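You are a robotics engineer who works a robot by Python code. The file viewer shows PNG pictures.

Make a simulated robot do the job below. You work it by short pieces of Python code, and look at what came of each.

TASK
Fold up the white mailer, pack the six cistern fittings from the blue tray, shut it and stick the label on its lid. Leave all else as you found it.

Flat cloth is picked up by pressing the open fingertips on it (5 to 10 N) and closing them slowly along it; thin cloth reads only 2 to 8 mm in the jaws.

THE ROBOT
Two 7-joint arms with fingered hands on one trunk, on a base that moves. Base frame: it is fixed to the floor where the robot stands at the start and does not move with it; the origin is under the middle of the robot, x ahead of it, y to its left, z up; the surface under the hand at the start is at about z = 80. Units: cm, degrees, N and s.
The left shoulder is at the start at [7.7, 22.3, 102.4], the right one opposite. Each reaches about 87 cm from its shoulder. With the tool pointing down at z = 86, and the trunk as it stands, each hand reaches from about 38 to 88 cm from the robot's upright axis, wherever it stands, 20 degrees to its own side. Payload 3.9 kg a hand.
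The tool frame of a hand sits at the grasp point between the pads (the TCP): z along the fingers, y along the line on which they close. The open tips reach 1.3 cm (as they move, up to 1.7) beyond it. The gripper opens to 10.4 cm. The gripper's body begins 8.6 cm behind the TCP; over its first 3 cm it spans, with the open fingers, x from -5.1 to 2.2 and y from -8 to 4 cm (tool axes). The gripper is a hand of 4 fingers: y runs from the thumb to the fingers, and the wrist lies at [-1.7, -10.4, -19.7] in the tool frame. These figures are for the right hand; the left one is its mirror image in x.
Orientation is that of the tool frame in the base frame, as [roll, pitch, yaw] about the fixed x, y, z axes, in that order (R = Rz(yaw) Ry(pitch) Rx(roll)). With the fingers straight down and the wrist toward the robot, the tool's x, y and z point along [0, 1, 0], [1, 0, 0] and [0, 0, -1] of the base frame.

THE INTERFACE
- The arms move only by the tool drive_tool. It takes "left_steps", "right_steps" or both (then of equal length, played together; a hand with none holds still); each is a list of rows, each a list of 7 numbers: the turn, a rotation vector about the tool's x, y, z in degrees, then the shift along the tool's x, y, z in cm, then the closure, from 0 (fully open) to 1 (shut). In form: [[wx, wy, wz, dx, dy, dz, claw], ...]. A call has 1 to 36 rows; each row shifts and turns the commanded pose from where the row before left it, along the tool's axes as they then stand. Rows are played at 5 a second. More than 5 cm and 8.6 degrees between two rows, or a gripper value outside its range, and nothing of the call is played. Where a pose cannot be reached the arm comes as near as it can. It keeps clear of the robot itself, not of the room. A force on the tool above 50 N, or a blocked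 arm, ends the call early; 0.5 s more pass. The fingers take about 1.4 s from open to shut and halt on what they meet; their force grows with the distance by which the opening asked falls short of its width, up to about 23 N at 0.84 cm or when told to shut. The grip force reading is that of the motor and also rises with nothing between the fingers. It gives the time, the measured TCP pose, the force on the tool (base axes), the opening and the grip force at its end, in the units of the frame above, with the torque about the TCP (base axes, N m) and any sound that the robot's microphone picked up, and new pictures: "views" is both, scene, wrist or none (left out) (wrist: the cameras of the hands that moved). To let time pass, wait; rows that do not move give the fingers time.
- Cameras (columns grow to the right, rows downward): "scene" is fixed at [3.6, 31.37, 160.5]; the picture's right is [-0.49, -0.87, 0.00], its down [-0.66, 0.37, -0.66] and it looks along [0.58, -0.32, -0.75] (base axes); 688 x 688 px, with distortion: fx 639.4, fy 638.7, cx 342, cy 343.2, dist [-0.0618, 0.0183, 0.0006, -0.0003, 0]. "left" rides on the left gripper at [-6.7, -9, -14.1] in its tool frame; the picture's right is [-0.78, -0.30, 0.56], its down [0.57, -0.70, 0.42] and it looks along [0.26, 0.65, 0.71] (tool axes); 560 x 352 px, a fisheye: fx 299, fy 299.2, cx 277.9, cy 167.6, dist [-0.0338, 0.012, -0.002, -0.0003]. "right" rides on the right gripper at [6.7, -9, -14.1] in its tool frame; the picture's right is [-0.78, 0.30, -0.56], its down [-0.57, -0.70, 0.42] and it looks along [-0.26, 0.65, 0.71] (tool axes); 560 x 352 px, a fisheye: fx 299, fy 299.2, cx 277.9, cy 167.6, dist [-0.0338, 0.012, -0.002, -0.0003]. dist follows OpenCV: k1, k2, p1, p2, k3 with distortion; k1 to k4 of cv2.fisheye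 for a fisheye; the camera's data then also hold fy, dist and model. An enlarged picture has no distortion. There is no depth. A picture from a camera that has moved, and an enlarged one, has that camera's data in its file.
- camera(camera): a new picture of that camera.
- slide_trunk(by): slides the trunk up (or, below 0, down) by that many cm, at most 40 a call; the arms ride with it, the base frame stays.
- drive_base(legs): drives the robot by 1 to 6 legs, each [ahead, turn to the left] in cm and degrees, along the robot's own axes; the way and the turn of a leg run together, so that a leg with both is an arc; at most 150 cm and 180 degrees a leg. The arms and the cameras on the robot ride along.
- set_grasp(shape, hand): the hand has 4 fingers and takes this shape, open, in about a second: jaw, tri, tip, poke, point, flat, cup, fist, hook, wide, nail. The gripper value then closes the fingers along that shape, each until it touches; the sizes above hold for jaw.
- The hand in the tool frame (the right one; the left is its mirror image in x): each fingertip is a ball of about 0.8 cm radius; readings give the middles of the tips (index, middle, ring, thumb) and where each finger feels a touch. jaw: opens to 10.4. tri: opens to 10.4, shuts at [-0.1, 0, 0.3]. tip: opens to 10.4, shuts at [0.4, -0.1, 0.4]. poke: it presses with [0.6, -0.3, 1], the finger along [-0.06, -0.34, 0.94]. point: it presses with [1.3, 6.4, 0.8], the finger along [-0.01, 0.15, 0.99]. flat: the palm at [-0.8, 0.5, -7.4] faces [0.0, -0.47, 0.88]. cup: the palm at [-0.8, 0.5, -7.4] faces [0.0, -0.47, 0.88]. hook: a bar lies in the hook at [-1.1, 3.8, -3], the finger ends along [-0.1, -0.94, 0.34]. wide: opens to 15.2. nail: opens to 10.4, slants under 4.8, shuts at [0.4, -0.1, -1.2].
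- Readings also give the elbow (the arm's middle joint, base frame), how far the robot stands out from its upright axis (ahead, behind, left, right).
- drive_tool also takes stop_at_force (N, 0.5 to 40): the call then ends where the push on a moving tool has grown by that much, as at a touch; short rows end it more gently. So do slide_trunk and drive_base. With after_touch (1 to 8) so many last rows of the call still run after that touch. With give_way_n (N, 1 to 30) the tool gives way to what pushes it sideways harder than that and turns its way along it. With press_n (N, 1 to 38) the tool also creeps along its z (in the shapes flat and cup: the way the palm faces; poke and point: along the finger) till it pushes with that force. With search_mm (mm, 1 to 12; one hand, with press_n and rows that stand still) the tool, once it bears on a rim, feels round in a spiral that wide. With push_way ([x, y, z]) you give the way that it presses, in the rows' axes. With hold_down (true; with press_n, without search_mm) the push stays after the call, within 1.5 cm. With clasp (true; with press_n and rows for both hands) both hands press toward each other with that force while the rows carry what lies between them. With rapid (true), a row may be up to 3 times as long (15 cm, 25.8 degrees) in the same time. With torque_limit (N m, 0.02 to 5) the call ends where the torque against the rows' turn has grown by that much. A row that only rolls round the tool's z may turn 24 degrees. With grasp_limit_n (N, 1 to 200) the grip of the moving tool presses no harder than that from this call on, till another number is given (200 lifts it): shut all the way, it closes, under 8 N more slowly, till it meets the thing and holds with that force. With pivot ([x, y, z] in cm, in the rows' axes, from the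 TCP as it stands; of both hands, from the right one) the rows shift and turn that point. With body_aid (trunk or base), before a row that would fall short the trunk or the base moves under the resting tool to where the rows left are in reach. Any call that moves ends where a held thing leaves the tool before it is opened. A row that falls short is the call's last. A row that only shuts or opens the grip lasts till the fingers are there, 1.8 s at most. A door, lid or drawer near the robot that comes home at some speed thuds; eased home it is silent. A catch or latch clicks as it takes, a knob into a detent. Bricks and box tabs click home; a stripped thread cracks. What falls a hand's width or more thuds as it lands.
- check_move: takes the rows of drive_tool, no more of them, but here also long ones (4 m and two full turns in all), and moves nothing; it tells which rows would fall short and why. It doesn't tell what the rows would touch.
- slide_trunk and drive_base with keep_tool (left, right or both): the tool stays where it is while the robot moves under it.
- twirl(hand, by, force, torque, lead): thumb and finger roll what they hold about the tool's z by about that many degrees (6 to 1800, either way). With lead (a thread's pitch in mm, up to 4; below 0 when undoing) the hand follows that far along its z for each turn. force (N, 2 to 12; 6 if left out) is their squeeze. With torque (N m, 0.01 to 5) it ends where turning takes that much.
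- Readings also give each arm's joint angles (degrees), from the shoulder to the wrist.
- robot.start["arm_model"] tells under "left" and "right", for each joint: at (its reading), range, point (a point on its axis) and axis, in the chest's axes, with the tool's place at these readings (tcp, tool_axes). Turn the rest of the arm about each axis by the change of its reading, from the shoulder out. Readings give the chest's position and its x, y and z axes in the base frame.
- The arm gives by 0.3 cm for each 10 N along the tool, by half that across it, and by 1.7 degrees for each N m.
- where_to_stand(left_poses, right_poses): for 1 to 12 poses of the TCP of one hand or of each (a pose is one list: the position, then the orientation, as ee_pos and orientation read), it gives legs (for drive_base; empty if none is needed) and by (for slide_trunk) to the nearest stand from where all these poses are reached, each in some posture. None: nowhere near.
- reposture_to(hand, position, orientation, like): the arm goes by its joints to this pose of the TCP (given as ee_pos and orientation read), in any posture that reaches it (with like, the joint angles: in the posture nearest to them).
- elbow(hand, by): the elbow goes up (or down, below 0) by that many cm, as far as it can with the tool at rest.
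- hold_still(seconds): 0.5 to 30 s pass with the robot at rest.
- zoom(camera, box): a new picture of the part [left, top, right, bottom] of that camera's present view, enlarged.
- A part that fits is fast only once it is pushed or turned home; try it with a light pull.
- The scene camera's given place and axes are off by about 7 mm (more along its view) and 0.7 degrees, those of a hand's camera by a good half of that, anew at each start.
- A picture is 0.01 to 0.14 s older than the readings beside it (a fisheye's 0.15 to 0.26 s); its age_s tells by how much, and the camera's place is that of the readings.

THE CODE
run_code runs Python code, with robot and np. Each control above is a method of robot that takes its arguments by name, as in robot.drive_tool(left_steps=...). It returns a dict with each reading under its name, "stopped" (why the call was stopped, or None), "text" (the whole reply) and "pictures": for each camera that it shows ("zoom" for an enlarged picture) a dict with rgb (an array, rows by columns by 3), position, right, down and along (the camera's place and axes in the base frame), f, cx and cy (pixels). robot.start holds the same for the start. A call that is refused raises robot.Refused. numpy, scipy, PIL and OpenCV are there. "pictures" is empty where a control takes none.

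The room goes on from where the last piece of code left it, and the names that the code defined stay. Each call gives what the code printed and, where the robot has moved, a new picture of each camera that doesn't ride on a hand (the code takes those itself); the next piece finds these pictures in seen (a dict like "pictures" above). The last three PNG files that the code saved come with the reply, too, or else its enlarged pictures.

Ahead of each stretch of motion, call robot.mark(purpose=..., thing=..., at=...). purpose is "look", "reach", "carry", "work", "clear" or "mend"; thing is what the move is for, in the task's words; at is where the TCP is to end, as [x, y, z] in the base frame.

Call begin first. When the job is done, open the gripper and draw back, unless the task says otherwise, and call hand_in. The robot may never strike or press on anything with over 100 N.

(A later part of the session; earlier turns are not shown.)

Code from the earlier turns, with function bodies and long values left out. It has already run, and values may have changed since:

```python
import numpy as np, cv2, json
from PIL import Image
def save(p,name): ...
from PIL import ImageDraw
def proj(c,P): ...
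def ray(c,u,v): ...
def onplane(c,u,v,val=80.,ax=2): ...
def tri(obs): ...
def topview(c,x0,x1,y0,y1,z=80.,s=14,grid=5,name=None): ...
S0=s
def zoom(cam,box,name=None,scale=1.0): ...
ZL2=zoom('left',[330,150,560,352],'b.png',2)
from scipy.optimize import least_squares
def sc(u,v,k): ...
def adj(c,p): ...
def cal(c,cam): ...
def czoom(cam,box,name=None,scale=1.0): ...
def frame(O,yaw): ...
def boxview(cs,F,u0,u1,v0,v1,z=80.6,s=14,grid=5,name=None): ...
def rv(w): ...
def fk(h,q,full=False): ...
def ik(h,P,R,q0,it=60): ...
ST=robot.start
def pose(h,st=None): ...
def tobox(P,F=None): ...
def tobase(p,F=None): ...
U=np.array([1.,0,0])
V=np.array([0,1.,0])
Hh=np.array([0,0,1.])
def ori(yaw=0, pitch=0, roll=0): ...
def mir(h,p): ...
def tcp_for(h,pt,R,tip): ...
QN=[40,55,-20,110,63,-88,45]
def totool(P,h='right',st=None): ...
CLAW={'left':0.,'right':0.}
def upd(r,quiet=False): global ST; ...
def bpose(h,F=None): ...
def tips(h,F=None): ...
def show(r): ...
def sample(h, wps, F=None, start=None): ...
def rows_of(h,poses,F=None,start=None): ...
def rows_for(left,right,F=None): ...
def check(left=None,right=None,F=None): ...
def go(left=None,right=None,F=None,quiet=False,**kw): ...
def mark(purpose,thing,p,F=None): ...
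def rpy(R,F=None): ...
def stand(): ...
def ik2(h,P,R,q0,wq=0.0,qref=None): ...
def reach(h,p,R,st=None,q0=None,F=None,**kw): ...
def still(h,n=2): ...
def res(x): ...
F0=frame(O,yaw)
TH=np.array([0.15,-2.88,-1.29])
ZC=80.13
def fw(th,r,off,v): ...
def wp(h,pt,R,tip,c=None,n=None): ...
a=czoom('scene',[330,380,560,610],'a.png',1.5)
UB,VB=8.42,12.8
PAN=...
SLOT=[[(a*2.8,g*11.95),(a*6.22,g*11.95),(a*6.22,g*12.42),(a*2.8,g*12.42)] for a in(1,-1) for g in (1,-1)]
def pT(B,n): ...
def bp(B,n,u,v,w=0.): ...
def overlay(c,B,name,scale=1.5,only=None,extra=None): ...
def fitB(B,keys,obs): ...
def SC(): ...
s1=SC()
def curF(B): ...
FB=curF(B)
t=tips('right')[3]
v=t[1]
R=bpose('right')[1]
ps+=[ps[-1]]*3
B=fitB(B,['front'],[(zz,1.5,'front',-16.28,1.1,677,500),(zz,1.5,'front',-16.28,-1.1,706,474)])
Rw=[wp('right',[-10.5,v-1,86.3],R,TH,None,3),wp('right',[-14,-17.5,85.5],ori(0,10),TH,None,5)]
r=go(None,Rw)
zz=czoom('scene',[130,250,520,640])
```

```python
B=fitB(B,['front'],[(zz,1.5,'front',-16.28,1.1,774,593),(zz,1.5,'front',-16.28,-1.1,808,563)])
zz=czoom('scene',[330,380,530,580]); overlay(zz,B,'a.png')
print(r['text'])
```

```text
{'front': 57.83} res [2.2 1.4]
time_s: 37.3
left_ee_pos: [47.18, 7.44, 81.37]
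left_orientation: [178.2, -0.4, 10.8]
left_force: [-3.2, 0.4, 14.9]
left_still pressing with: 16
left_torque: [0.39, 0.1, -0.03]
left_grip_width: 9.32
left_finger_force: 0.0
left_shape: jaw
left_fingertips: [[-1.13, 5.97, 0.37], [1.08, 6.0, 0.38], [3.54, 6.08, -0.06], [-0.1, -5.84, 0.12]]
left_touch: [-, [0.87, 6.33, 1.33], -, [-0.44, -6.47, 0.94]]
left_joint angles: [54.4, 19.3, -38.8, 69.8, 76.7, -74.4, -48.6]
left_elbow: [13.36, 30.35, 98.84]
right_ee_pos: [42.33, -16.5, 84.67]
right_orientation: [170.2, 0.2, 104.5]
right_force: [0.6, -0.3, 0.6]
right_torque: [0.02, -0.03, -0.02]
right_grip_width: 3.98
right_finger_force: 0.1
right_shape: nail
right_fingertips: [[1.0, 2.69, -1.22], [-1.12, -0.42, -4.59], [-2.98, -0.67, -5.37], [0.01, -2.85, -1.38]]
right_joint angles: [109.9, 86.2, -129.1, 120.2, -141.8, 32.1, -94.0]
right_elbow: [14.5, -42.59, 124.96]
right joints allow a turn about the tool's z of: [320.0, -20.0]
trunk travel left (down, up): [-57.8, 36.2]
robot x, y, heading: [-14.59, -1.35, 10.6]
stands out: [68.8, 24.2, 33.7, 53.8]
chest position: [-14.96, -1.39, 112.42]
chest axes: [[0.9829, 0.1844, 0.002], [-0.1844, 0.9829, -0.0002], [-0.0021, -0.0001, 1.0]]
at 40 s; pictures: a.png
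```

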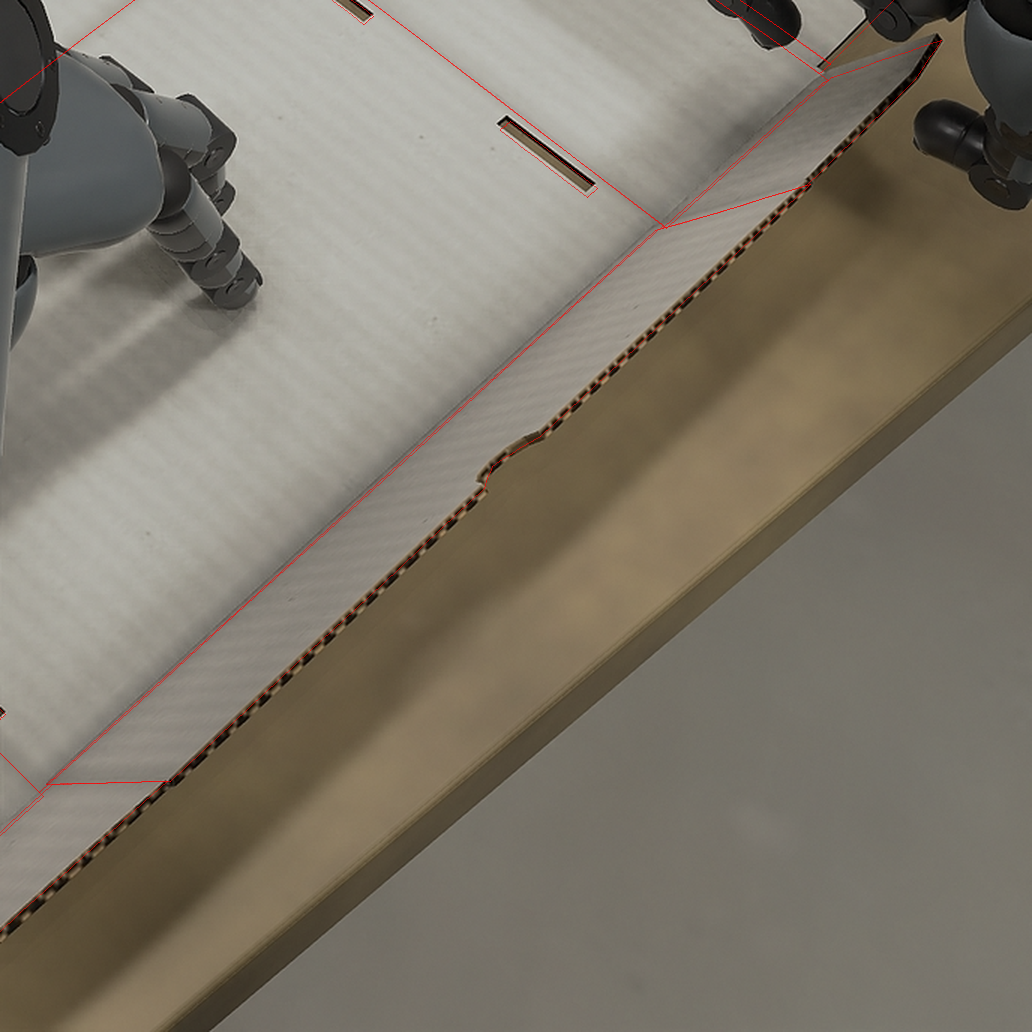

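```python
def fkb(h,q,st=None,F=None):
    F=F or FB; x,y,hd,zc=st or stand(); Rc=rv(Hh*np.radians(hd)); P,R,pts,axs=fk(h,q,True)
    return tobox(Rc@P+[x,y,zc],F),F[1].T@Rc@R,tobox(pts@Rc.T+[x,y,zc],F)
p1=np.array([-9,-19,95.]);R1=ori(0,5)
q1,ep,er=reach('right',p1,R1); print(np.round(q1),ep,er)
p2=np.array([-8.5,-10,92.]);R2=ori(0,0)
q2,ep,er=reach('right',p2,R2,None,QN); print(np.round(q2),ep,er)
for t in np.linspace(0,1,9):
    P,R,pts=fkb('right',q1+(q2-q1)*t); print(np.round(P),'elbow',np.round(pts[3]),'wrist',np.round(pts[5]))
print('left',np.round(fkb('left',ST['left_joint angles'])[2][[3,5]]))
```

```text
[  78.   98.  -80.  114. -104.   45. -140.] 4.7946159320991504e-05 0.0010240480809607481
[ 35.  64. -38. 129.  43. -80.  59.] 0.000977576662460164 0.001784800273624576
[ -9. -19.  95.] elbow [-49. -38. 121.] wrist [-21. -21. 114.]
[ -9.  -5. 100.] elbow [-48. -38. 120.] wrist [-21. -17. 114.]
[ -8.   2. 109.] elbow [-46. -38. 118.] wrist [-21. -14. 115.]
[ -5.   3. 117.] elbow [-45. -38. 116.] wrist [-21. -13. 115.]
[ -1.  -2. 120.] elbow [-44. -38. 114.] wrist [-21. -12. 116.]
[  2.  -7. 116.] elbow [-43. -37. 112.] wrist [-20. -11. 116.]
[  2. -11. 108.] elbow [-43. -37. 109.] wrist [-20. -11. 115.]
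[ -2. -12.  99.] elbow [-43. -36. 106.] wrist [-19. -12. 114.]
[ -8. -10.  92.] elbow [-43. -36. 103.] wrist [-19. -12. 112.]
left [[-27.  35.  99.]
 [  2.  15. 101.]]
at 40 s; pictures: none, as the robot has not moved
```

```python
mark('reach','white mailer front wall',p2)
r=go(None,[([-10.8,-18,88],ori(0,9),None,2),(p1,R1,None,3)],quiet=True)
r=upd(robot.reposture_to(hand='right',position=tobase(p2,FB).tolist(),orientation=rpy(R2),like=q2.round(1).tolist()))
r=upd(robot.set_grasp(shape='jaw',hand='right')); CLAW['right']=0.; print(ST['right_fingertips'])
zz=czoom('scene',[130,250,520,640]); overlay(zz,B,'a.png')
```

```text
t 45.5 stopped: None
  left jaw tcp [ 0.24  4.24 81.35] F [-1.1  1.2 16.6] w 9.43 gf 0.1 q [ 54  19 -39  70  76 -74 -49]
  right nail tcp [-8.56 -9.98 92.07] F [-1.2 -0.6 -0.1] w 3.98 gf 0.1 q [ 34  63 -37 129  42 -80  58]
  * left_still pressing with 16
  * left_touch [None, [0.86, 6.26, 1.2], None, [-0.47, -6.6, 0.85]]
t 46.6 stopped: None
  left jaw tcp [ 0.24  4.24 81.34] F [-1.9 -0.1 17.9] w 9.43 gf 0.0 q [ 54  19 -39  70  76 -74 -49]
  right jaw tcp [ -8.53 -10.    92.08] F [-0.7 -0.4  1. ] w 9.16 gf 0.0 q [ 34  63 -37 129  42 -80  58]
  * left_still pressing with 16
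  * left_touch [None, [0.93, 6.26, 1.21], None, [-0.33, -6.52, 0.8]]
[[1.15, 5.78, 0.3], [-1.02, 5.43, 0.39], [-3.36, 5.08, 0.2], [0.02, -5.9, 0.1]]
at 47 s; pictures: scene, a.png
```

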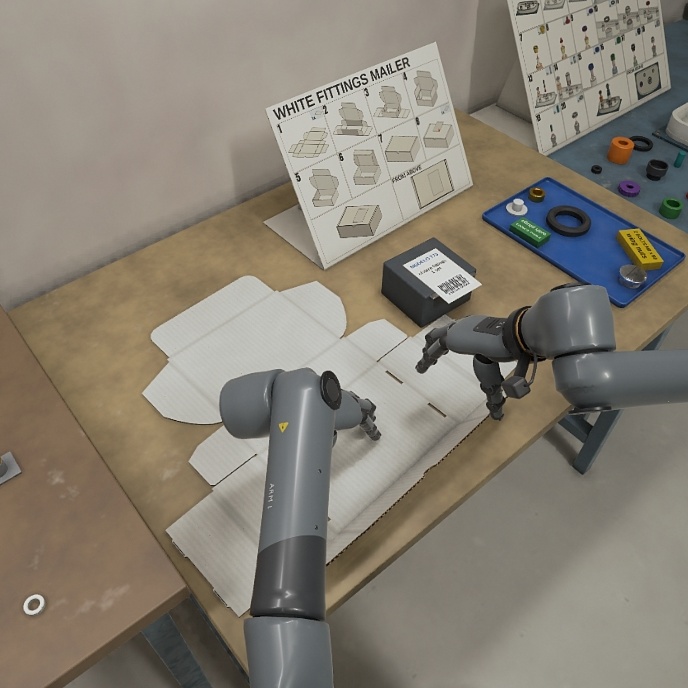

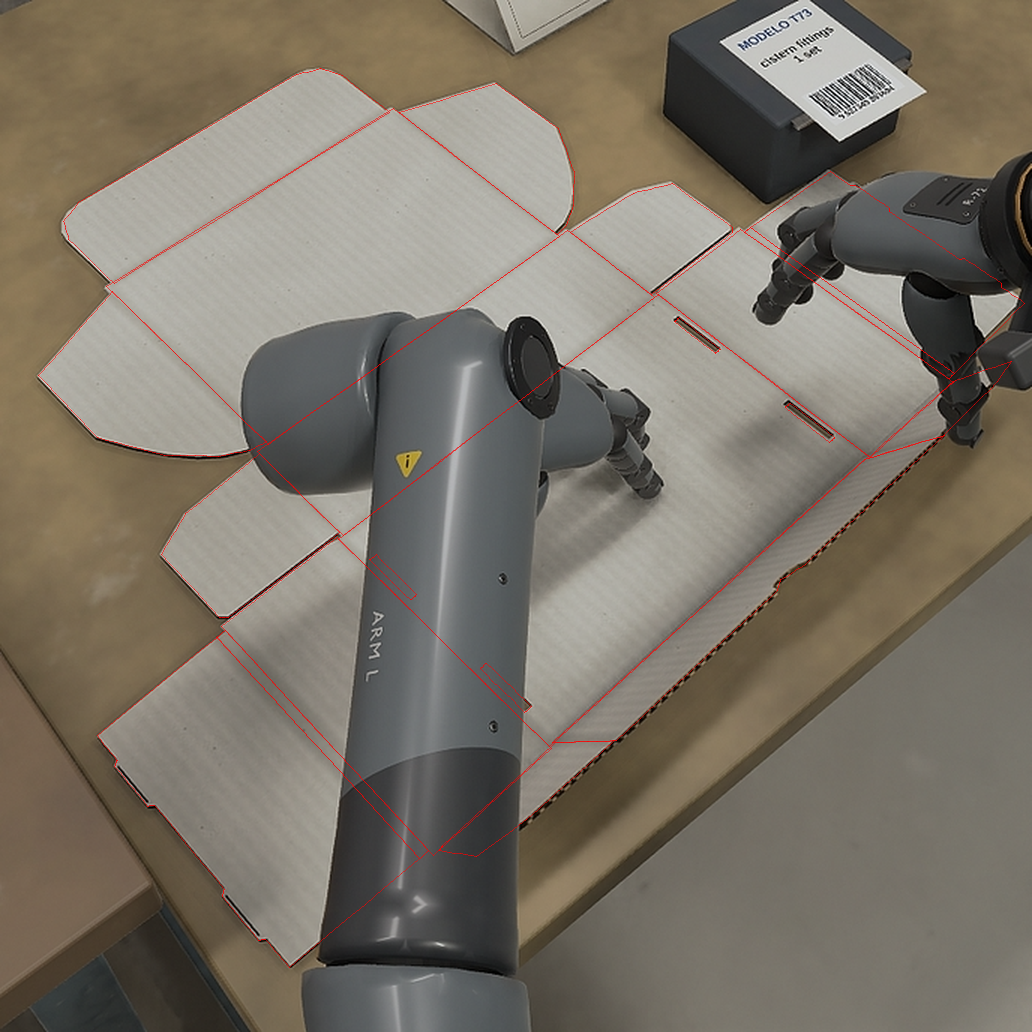

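```python
TJ=np.array([0,-5.98,0.12]); v=-7; R=ori(0,15)
Rw=[wp('right',[-14.9,-8,87.6],ori(0,10),TJ,None,3),wp('right',[-13.9,v,85.7],R,TJ,None,2),wp('right',fw(85,6.8,1.0,v),R,TJ,None,4),wp('right',fw(103,6.9,.85,v),R,TJ,None,2),wp('right',fw(116,6.5,.75,v),R,TJ,None,2)]
check(None,Rw)
mark('work','fold the white mailer front wall',wp('right',fw(146,5.2,.75,v),R,TJ)[0])
r=go(None,Rw); print(tips('right')[3])
Rw=[wp('right',fw(120,6.3,.75,v),R,TJ,None,2),wp('right',fw(133,5.7,.75,v),R,TJ,None,3),wp('right',fw(146,5.2,.75,v),R,TJ,None,3),wp('right',fw(146,5.2,.75,v),R,TJ,None,4)]
Lw=[([0.5,4.5,83.5],None,None,2),([4,12,95],ori(-90,5),None,7)]
r=go(Lw,Rw); print(tips('right')[3])
zz=czoom('scene',[130,250,520,640]); overlay(zz,{**B,'front':146},'a.png')
```

```text
right 13 rows; max step 1.54 max turn 3.8
every row is in reach
right fingertips at the last pose, as now bent (base frame): [[54.6, -1.1, 89.1], [55.3, -3.3, 89.0], [55.8, -5.6, 89.4], [43.8, -5.1, 86.2]]
t 52.0 stopped: None
  left jaw tcp [ 0.24  4.22 81.35] F [-0.1  0.8 15.6] w 9.43 gf 0.1 q [ 54  19 -39  70  76 -74 -49]
  right jaw tcp [-0.47 -7.01 88.09] F [-2.6 -0.   3.1] w 10.38 gf 0.0 q [ 35  52 -47 115  17 -66  62]
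  * left_still pressing with 16
  * left_touch [None, [0.93, 6.29, 1.22], None, [-0.36, -6.54, 0.77]]
  * right_touch [None, None, None, [-0.04, -5.63, 0.5]]
  * right joints allow a turn about the tool's z of [70.0, -230.0]
[-6.28703892 -6.93889399 86.47133317]
t 55.8 stopped: None
  left jaw tcp [ 4.12 12.   93.79] F [0.4 0.7 0.1] w 10.29 gf 0.0 q [ 60  28 -27  71  85 -86 -47]
  right jaw tcp [ 1.22 -7.08 85.86] F [-2.6 -1.9 12. ] w 9.44 gf 0.0 q [ 35  49 -49 110  15 -63  62]
  * left_mean force [0.11, -0.13, 0.07]
  * right_mean force [-1.73, -1.95, 13.22]
  * right_touch [None, None, None, [0.15, -5.36, 0.7]]
  * left joints allow a turn about the tool's z of [30.0, -140.0]
  * right joints allow a turn about the tool's z of [110.0, -220.0]
[-4.1385082  -7.00776977 84.10266917]
at 56 s; pictures: scene, a.png
```

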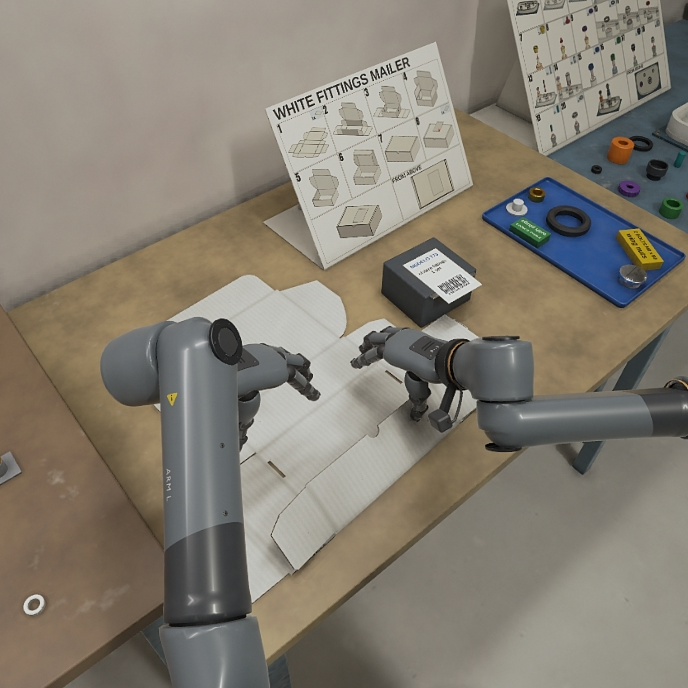

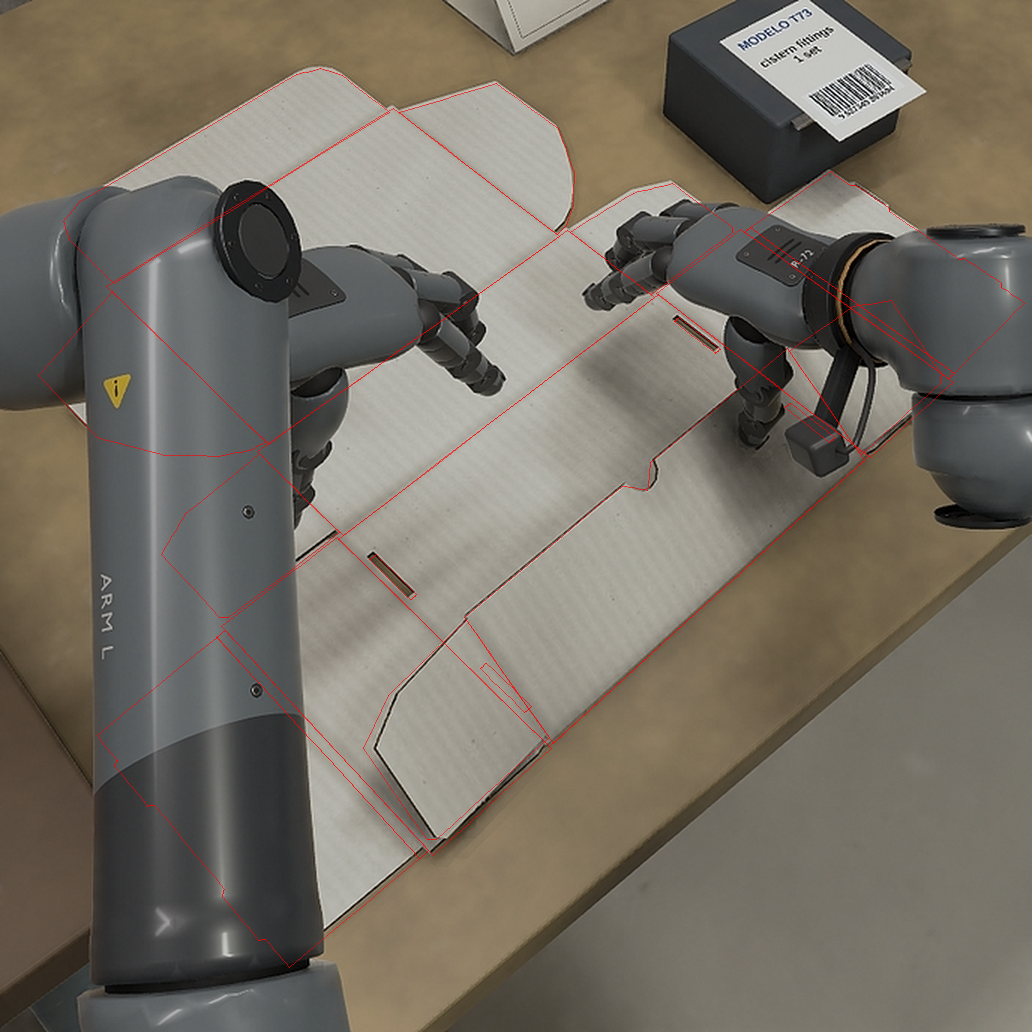

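```python
Rw=[wp('right',fw(120,6.2,.9,v),R,TJ,None,3),wp('right',fw(95,6.8,1.0,v),R,TJ,None,2),wp('right',fw(75,7.2,1.1,v),R,TJ,None,2)]
mark('clear','white mailer front wall',Rw[-1][0])
r=go(None,Rw); print(tips('right')[3])
zz=czoom('scene',[130,250,520,640]); overlay(zz,{**B,'front':90},'a.png')
```

```text
t 58.7 stopped: None
  left jaw tcp [ 4.36 12.16 93.71] F [ 0.8 -0.1  0. ] w 10.29 gf 0.1 q [ 60  28 -27  71  84 -86 -47]
  right jaw tcp [-5.77 -6.87 87.62] F [-0.9  0.2 -0.2] w 9.66 gf 0.1 q [ 27  56 -46 126  11 -69  66]
  * right joints allow a turn about the tool's z of [60.0, -240.0]
[-11.45888994  -6.83875143  85.99002964]
at 59 s; pictures: scene, a.png
```

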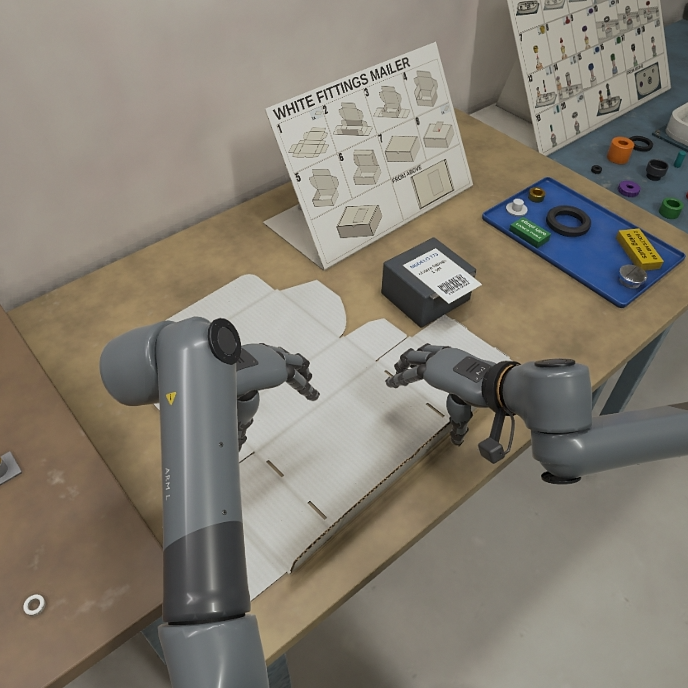

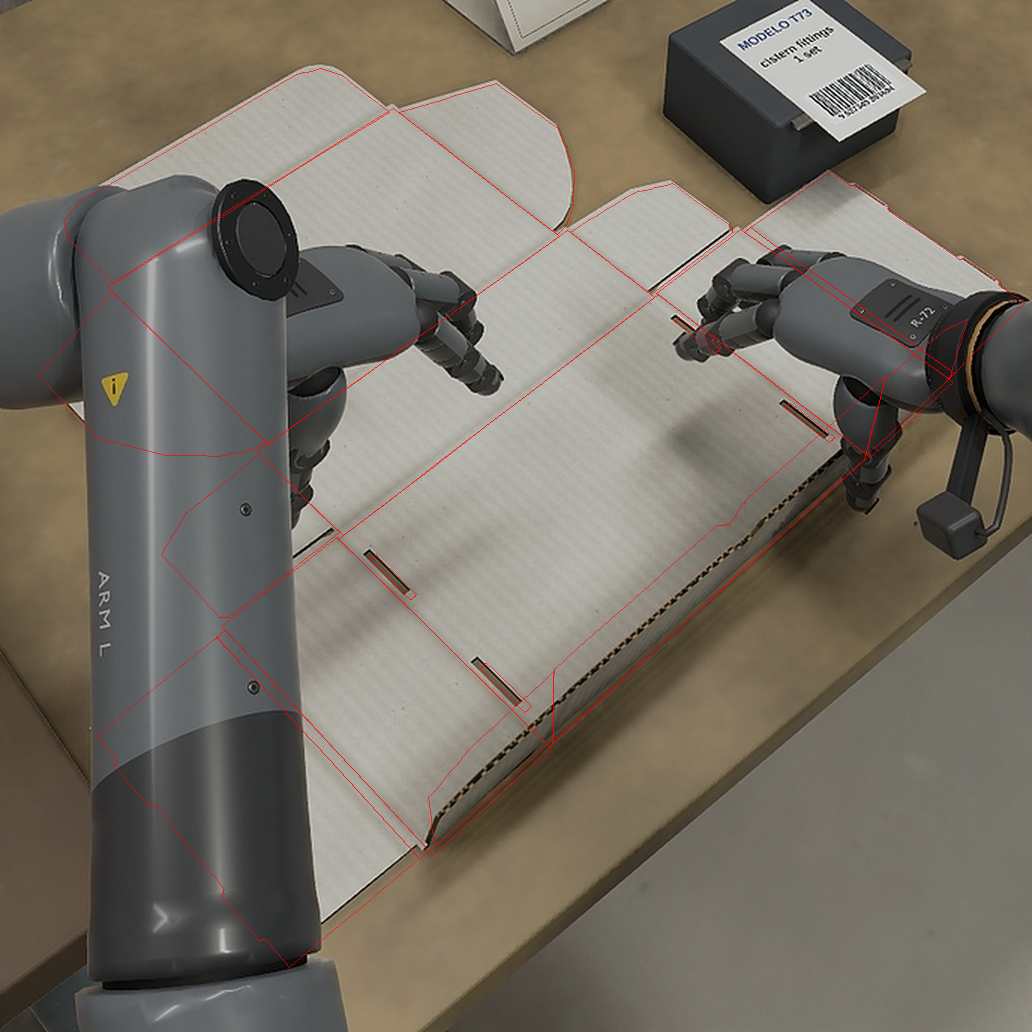

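```python
z2=czoom('scene',[270,400,470,600])
B=fitB(B,['u','v','yaw'],[(zz,1.5,'base',6.22,11.95,369,549),(zz,1.5,'base',-2.8,11.95,477,656),(zz,1.5,'base',-2.8,-11.95,779,403),(zz,1.5,'dustR',29.6,-18.6,496,80),(zz,1.5,'lid',32.7,-11.72,393,104),(zz,1.5,'ebR',14.4,-20.45,670,180)])
B['front']=76; FB=curF(B); overlay(z2,B,'a.png')
z3=czoom('right',[60,100,330,352]); overlay(z3,B,'b.png',1.8)
```

```text
{'u': 1.6, 'v': 0.21, 'yaw': 3.67} res [0.9 0.5 0.9 0.1 0.4 0.5]
at 62 s; pictures: a.png, b.png
```

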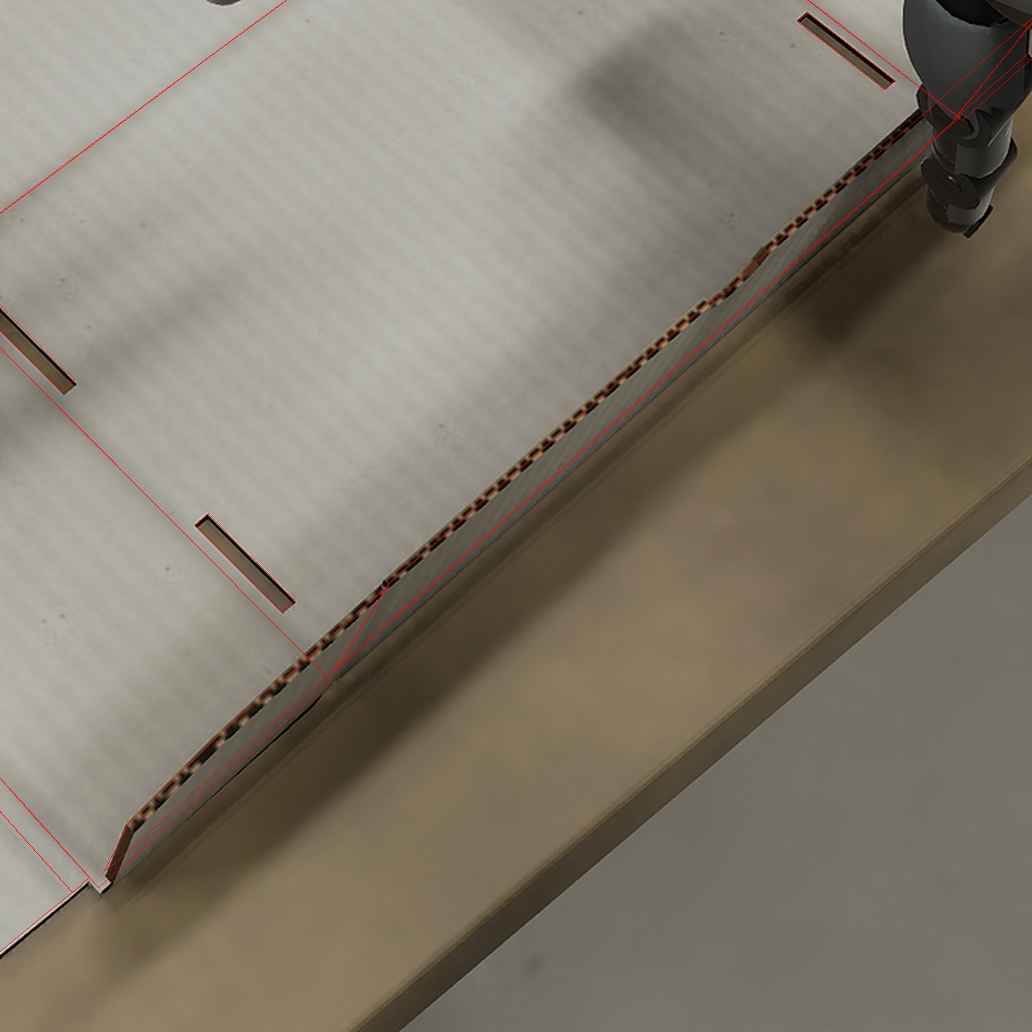

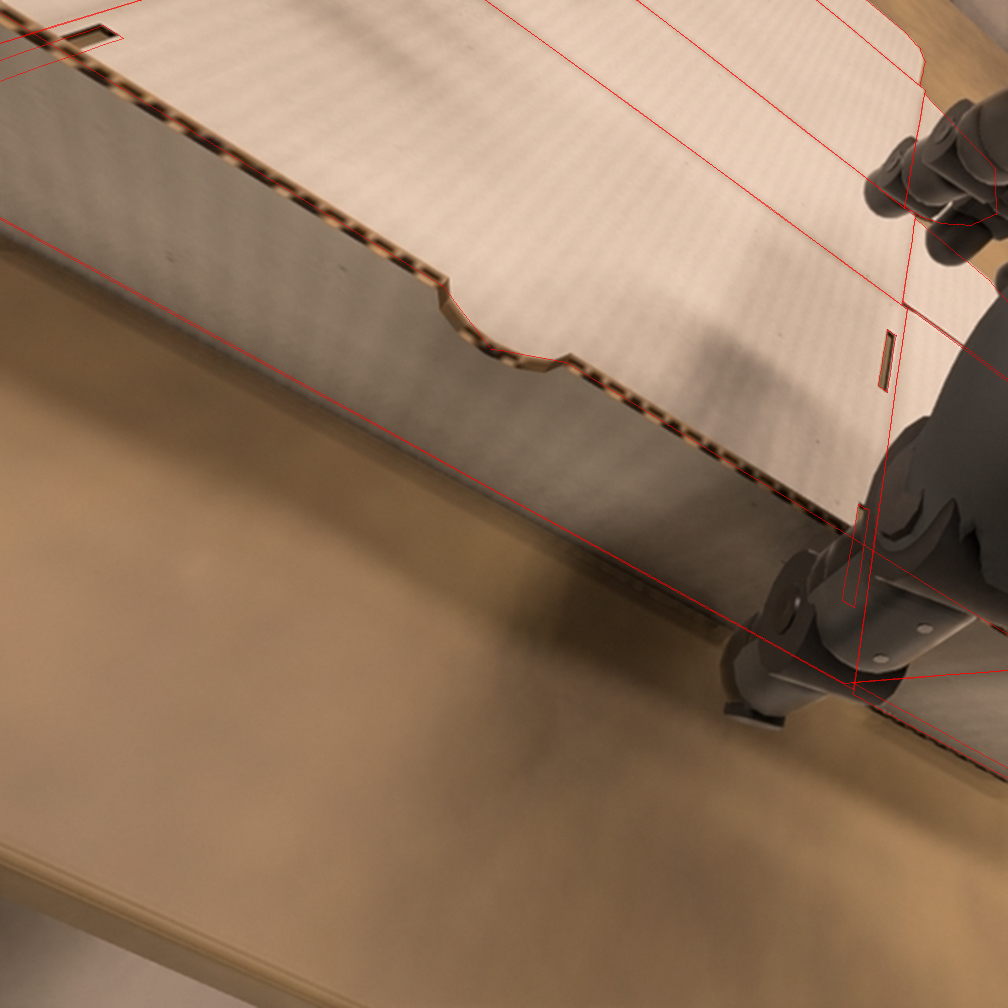

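```python
cl2=cal(ZL2,'left'); cs0=cal(S0,'scene')
for z in (84,86,88,90):
    print(z,[np.round(tobox(onplane(cl2,*sc(u,v,2),z),F0)[:2],2) for u,v in((324,718),(150,370))],[np.round(tobox(onplane(cal(zz,'scene') if False else zz,*sc(u,v,1.5),z),F0)[:2],2) for u,v in((150,878),(10,663))])
IJ=np.array([1.2,5.98,0.3])
def backpt(tau,gam,r,n,v):
    t,g=np.radians(tau),np.radians(gam)
    return np.array([-UB+2*UB*np.cos(t)+r*np.cos(g)+n*np.sin(g),v,ZC+2*UB*np.sin(t)+r*np.sin(g)-n*np.cos(g)])
def Lback(tau,gam,r=6,n=1.0,v=6,pitch=20,lag=12):
    R=rv(V*np.radians(90-gam+lag))@ori(-90,pitch); return tcp_for('left',backpt(tau,gam,r,n,v),R,IJ),R
def Rfront(th,r,off=0.9,v=-1,roll=0):
    R=rv(-V*np.radians(roll))@ori(84.3,1); a=np.radians(th)
    pt=np.array([-UB-r*np.cos(a)+off*np.sin(a),v,ZC+r*np.sin(a)+off*np.cos(a)])
    return tcp_for('right',pt,R,(IJ+TJ)/2),R
def Rbase(tau,r=5.2,off=0.9,v=-1,lean=10):
    R=rv(-V*np.radians(tau+lean))@ori(84.3,-0.5); a=np.radians(tau)
    pt=np.array([-UB+r*np.cos(a)-off*np.sin(a),v,ZC+r*np.sin(a)+off*np.cos(a)])
    return tcp_for('right',pt,R,(IJ+TJ)/2),R
x,y,hd,zc=stand()
for dd,dh in ((9,-20),(10,-25)):
    a=np.radians(hd+dh/2); st=(x+dd*np.cos(a),y+dd*np.sin(a),hd+dh,zc); print(st)
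    for n,(p,R) in {'entry':Lback(44,40,8,3,22),'in':Lback(44,40),'20':Lback(20,65),'90':Lback(0,90),'112':Lback(0,112),'143':Lback(0,143,5.2,pitch=10,lag=35)}.items():
        q,ep,er=reach('left',p,R,st); print(' L',n,np.round(p,1),np.round(q),round(ep,2),round(er,2),'wrist',np.round(p+R@[1.7,-10.4,-19.7],1))
    for n,(p,R) in {'76':Rfront(76,6.5),'15':Rfront(15,5.5),'b40':Rbase(40,lean=0),'b0':Rbase(0,lean=15)}.items():
        q,ep,er=reach('right',p,R,st); print(' R',n,np.round(p,1),np.round(q),round(ep,2),round(er,2))
```

```text
84 [array([-5.62, 33.23]), array([ 4.14, 32.59])] [array([-2.85, 31.45]), array([10.92, 31.28])]
86 [array([-5.19, 32.36]), array([ 3.75, 31.79])] [array([-3.73, 31.57]), array([ 9.67, 31.41])]
88 [array([-4.77, 31.5 ]), array([ 3.36, 30.98])] [array([-4.62, 31.69]), array([ 8.42, 31.54])]
90 [array([-4.34, 30.64]), array([ 2.96, 30.17])] [array([-5.5 , 31.82]), array([ 7.18, 31.67])]
(np.float64(-5.670517405891129), np.float64(-1.3234959154674608), np.float64(-9.38562414328257), 112.64)
 L entry [10.8 27.7 92.8] [  57.   64.  -54.   28.  153. -114.  -42.] 1.37 5.0 wrist [24.8 44.2 98.3]
 L in [ 7.9 11.7 93. ] [  43.   52.  -20.   55.  132. -101.  -21.] 0.0 0.0 wrist [21.9 28.2 98.6]
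 L 20 [10.7 11.7 88.8] [ 41.  54. -20.  62. 122. -91. -41.] 0.0 0.0 wrist [21.1 28.2 99.7]
 L 90 [10.2 11.7 84.2] [ 23.  54. -10.  85. 109. -76. -53.] 0.0 0.0 wrist [15.  28.2 98.4]
 L 112 [ 8.6 11.7 84.5] [  8.  53.  -1. 106.  96. -64. -60.] 0.0 0.0 wrist [ 7.7 28.2 99.6]
 L 143 [ 6.2 11.9 83.7] [  2.  61.  -7. 119.  82. -54. -50.] 0.0 0.0 wrist [  2.4  25.6 101. ]
 R 76 [-8.5 -1.1 86.9] [ 65.  37. -63. 107.  95. -63. -34.] 0.0 0.0
 R 15 [-12.9  -1.1  82.6] [ 57.  41. -65. 115.  87. -60. -31.] 0.0 0.0
 R b40 [-4.7 -1.1 84.7] [ 44.  40. -65. 121.  42. -41. -34.] 0.0 0.0
 R b0 [-2.7 -1.1 81.4] [ 62.  34. -70. 101.  80. -49. -40.] 0.0 0.0
(np.float64(-4.6754149668367635), np.float64(-1.7490440925915727), np.float64(-14.38562414328257), 112.64)
 L entry [10.8 27.7 92.8] [  51.   73.  -58.   33.  162. -114.  -44.] 0.95 3.67 wrist [24.8 44.2 98.3]
 L in [ 7.9 11.7 93. ] [  31.   58.  -10.   65.  133. -100.  -19.] 0.0 0.0 wrist [21.9 28.2 98.6]
 L 20 [10.7 11.7 88.8] [ 28.  60. -10.  70. 123. -90. -39.] 0.0 0.0 wrist [21.1 28.2 99.7]
 L 90 [10.2 11.7 84.2] [ 12.  57.   0.  90. 110. -76. -52.] 0.0 0.0 wrist [15.  28.2 98.4]
 L 112 [ 8.6 11.7 84.5] [ -4.  53.   9. 110.  97. -64. -60.] 0.0 0.0 wrist [ 7.7 28.2 99.6]
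 L 143 [ 6.2 11.9 83.7] [-11.  59.   6. 123.  82. -55. -51.] 0.0 0.0 wrist [  2.4  25.6 101. ]
 R 76 [-8.5 -1.1 86.9] [ 67.  31. -65. 104.  95. -64. -34.] 0.0 0.0
 R 15 [-12.9  -1.1  82.6] [ 61.  35. -68. 113.  88. -60. -32.] 0.0 0.0
 R b40 [-4.7 -1.1 84.7] [ 49.  35. -70. 118.  43. -40. -33.] 0.0 0.0
 R b0 [-2.7 -1.1 81.4] [ 62.  26. -68.  98.  78. -53. -42.] 0.0 0.0
at 62 s; pictures: none, as the robot has not moved
```

```python
mark('reach','white mailer front wall and back wall',Rfront(76,6.5)[0])
r=upd(robot.drive_base(legs=[[10,-22]],keep_tool='both')); print(stand())
RL=rv(V*np.radians(35))@ori(-90,20); pL=tcp_for('left',[9.5,24,95],RL,IJ)
pr,Rr=Rfront(76,6.6,1.4)
Lw=[(pL,RL,0,17)]
Rw=[([-6.5,-6,91.5],ori(15,10),0,4),([-7.6,-1.8,91],ori(72,2),0,9),(pr,Rr,0,4)]
check(Lw,Rw)
print(reach('left',pL,RL))
```

```text
t 66.2 stopped: None
  left jaw tcp [ 3.56 12.31 93.74] F [-0.4 -0.7  1. ] w 10.29 gf 0.1 q [ 10  58   8 120  93 -84 -31]
  right jaw tcp [-6.21 -6.9  87.77] F [-0.1  1.3 -0.4] w 9.66 gf 0.0 q [ 39  35 -64 126   6 -75  62]
(-4.88, -1.3, np.float64(-11.36162114126093), 112.52)
left 17 rows; max step 1.43 max turn 2.91
right 17 rows; max step 1.31 max turn 7.46
every row is in reach
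left fingertips at the last pose, as now bent (base frame): [[51.6, 29.0, 95.0], [53.4, 29.4, 93.7], [55.5, 30.0, 92.6], [47.7, 39.6, 91.2]]
right fingertips at the last pose, as now bent (base frame): [[38.8, 6.0, 86.7], [41.1, 6.5, 86.6], [43.5, 6.7, 87.0], [41.8, -5.6, 86.8]]
(array([  27.35071177,   74.33803787,  -12.69211989,   58.94672599,
        136.22298767, -104.40479331,  -51.30475631]), np.float64(0.0003275422417583876), np.float64(0.002214697857184238))
at 67 s; pictures: scene
```

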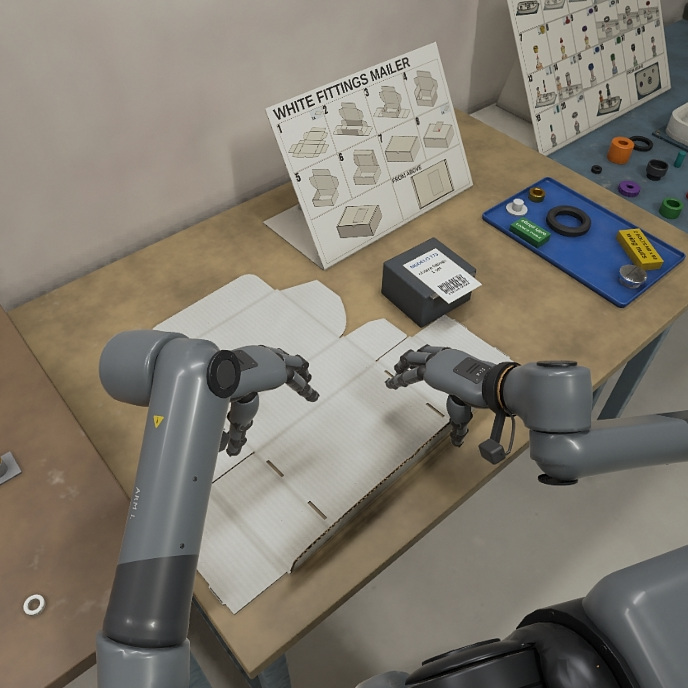

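```python
zr=czoom('right',[0,0,300,200],'a.png',2)
zs=czoom('scene',[0,400,110,510],'b.png',1)
print(tobox(onplane(zs,30,400,88)))
```

```text
[23.8753093  41.97809494 88.        ]
at 69 s; pictures: a.png, b.png
```

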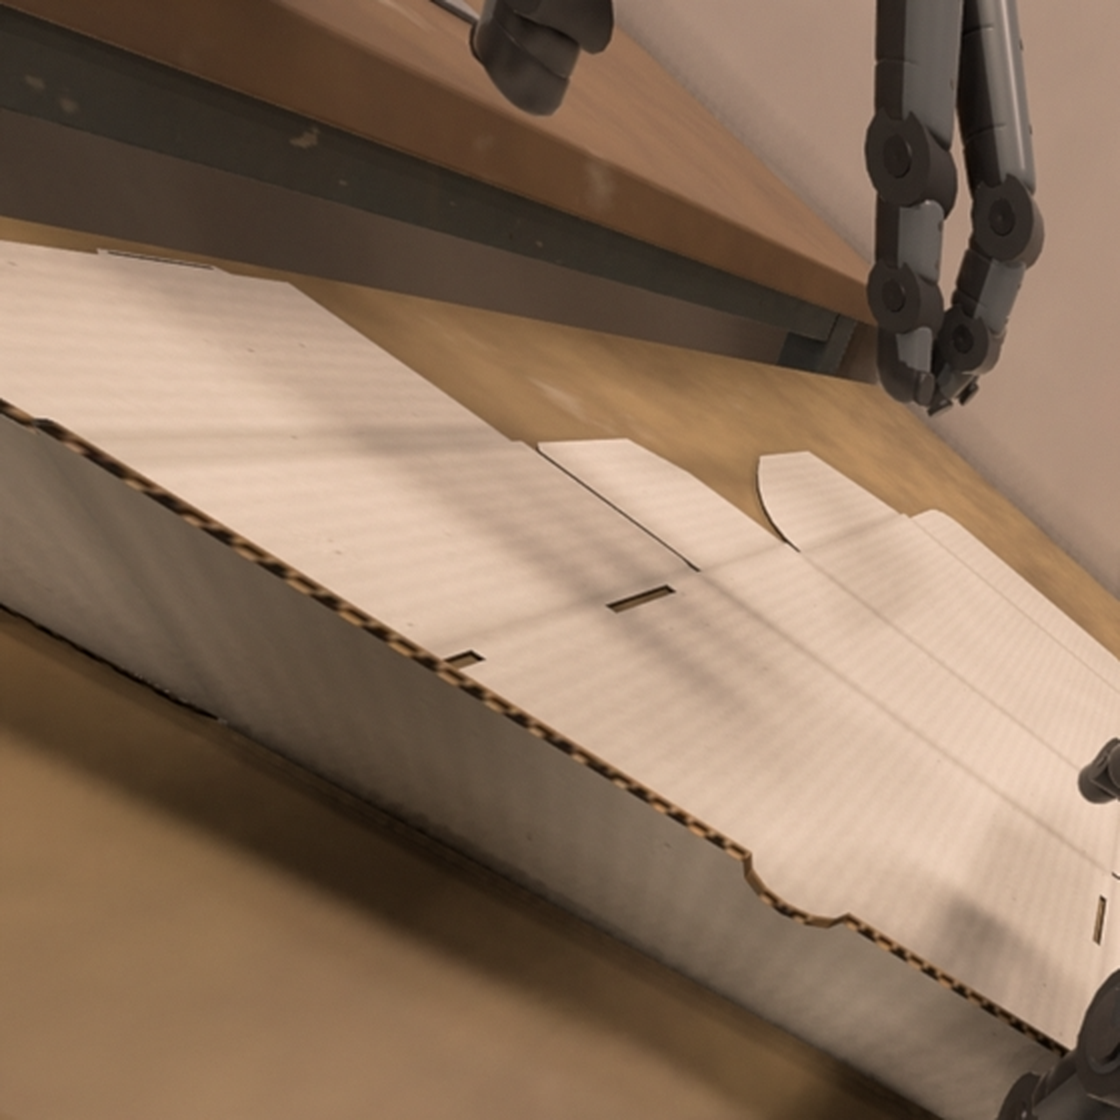

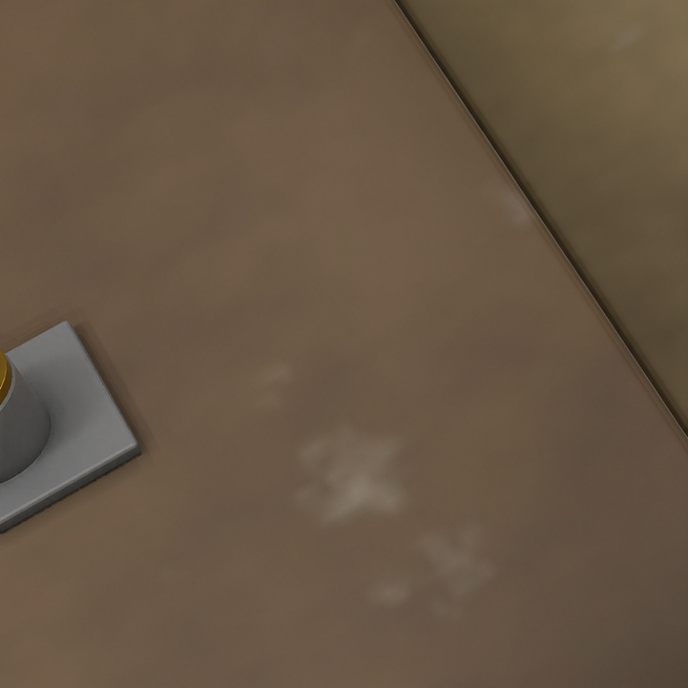

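```python
zr=czoom('right',[60,0,200,40],'a.png',1.5)
zr2=czoom('right',[0,0,560,100],'b.png',1.5)
print(ST['left_elbow'],tobox(ST['left_elbow'],F0))
for n,(p,R) in {'pre':(pL,RL),'in':Lback(44,40),'20':Lback(20,65),'90':Lback(0,90),'112':Lback(0,112),'143':Lback(0,143,5.2,pitch=10,lag=35)}.items():
    q,ep,er=reach('left',p,R,qref=np.array(ST['left_joint angles']),wq=0.003); print(n,np.round(q),np.round(fkb('left',q,F=F0)[2][[3,5]],1).tolist())
```

```text
[18.0, 41.74, 98.66] [-21.37930667  43.48562112  98.66      ]
pre [  25.   69.   -2.   60.  128. -108.  -48.] [[-16.9, 43.5, 105.0], [18.0, 47.6, 104.1]]
in [  35.   50.   -7.   62.  126. -103.  -16.] [[-13.1, 35.5, 100.1], [21.6, 29.8, 98.5]]
20 [ 33.  51.  -6.  68. 114. -95. -36.] [[-13.8, 36.2, 99.4], [20.8, 29.8, 99.7]]
90 [ 17.  49.   0.  89. 102. -81. -50.] [[-19.0, 39.2, 95.6], [14.7, 29.4, 98.4]]
112 [  3.  48.   6. 109.  92. -69. -59.] [[-24.9, 41.8, 93.5], [7.4, 28.9, 99.5]]
143 [ -4.  52.   2. 122.  77. -62. -51.] [[-27.2, 44.1, 94.5], [2.4, 26.0, 100.9]]
at 72 s; pictures: a.png, b.png
```

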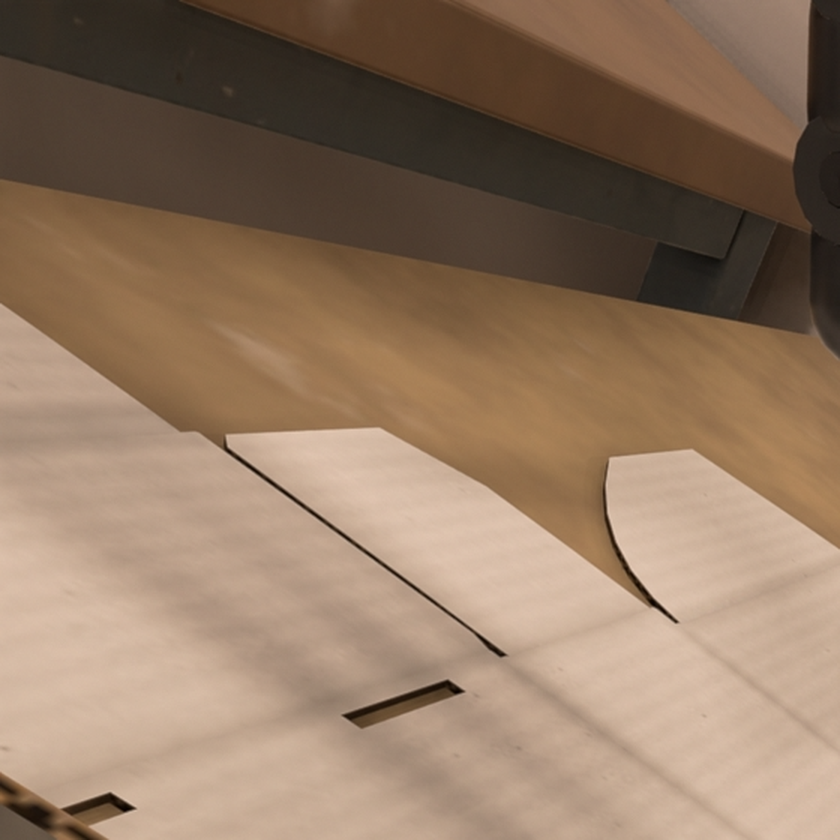

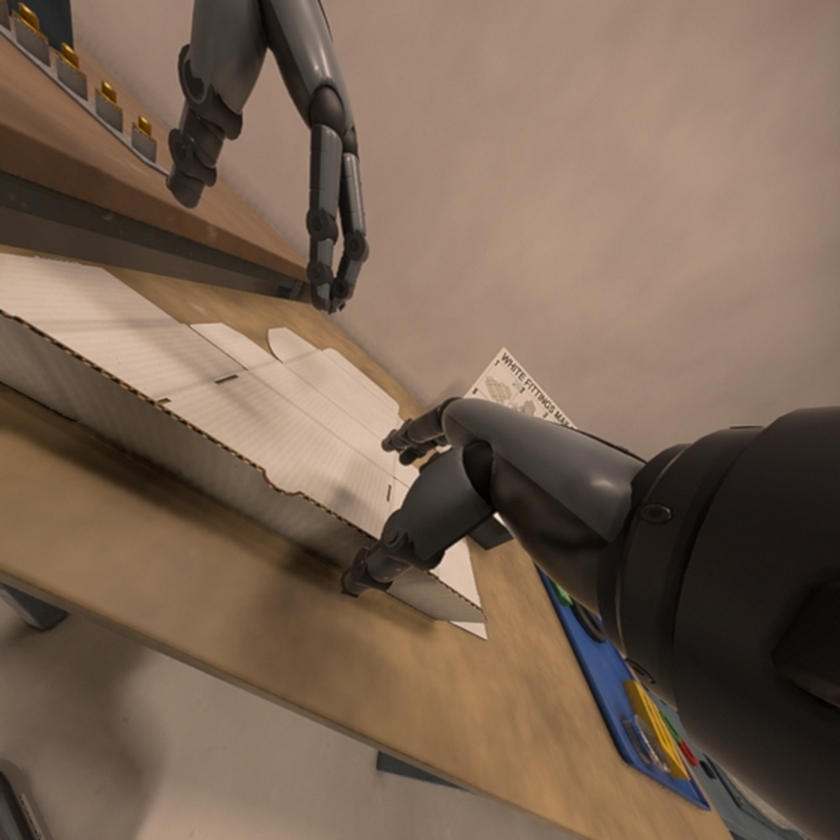

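```python
r=go(Lw,Rw); print(tips('right'))
Rw=[(*Rfront(70,6.6,.85),0,2),(*Rfront(52,6.2,.85),0,3),(*Rfront(34,5.8,.85),0,3),(*Rfront(16,5.5,.85),0,4)]
mark('work','tip the white mailer up by its front wall',Rw[-1][0])
r=go(None,Rw); print(tips('right'))
zz=czoom('scene',[130,200,560,630]); overlay(zz,B,'a.png')
```

```text
t 77.6 stopped: None
  left jaw tcp [ 9.51 29.65 92.83] F [0.5 0.6 0.1] w 10.29 gf 0.0 q [  24   66    3   61  124 -109  -46]
  right jaw tcp [-8.16 -0.96 86.99] F [-0.3  0.6 -0.3] w 9.66 gf 0.1 q [ 60  32 -58 106  90 -69 -34]
  * left joints allow a turn about the tool's z of [10.0, -200.0]
  * right joints allow a turn about the tool's z of [180.0, -150.0]
[[-8.76948117  5.04736341 86.78173054]
 [-6.4877018   4.94967206 86.72844565]
 [-4.0983278   4.53044528 87.10902522]
 [-8.77010563 -6.84537852 86.80599941]]
t 80.6 stopped: None
  left jaw tcp [ 9.47 29.63 92.84] F [-0.1  0.   0.2] w 10.29 gf 0.1 q [  24   66    3   61  124 -109  -46]
  right jaw tcp [-12.84  -1.14  82.8 ] F [ 0.1 -2.5  1.8] w 9.6 gf 0.0 q [ 54  36 -62 115  84 -65 -31]
  * right_touch [None, None, None, [0.41, -6.27, 0.91]]
  * right joints allow a turn about the tool's z of [120.0, -160.0]
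[[-13.4394234    4.86085558  82.51337958]
 [-11.15810276   4.7583945   82.45030934]
 [ -8.767616     4.34010857  82.824889  ]
 [-13.57529233  -6.77623349  82.53063171]]
at 81 s; pictures: scene, a.png
```

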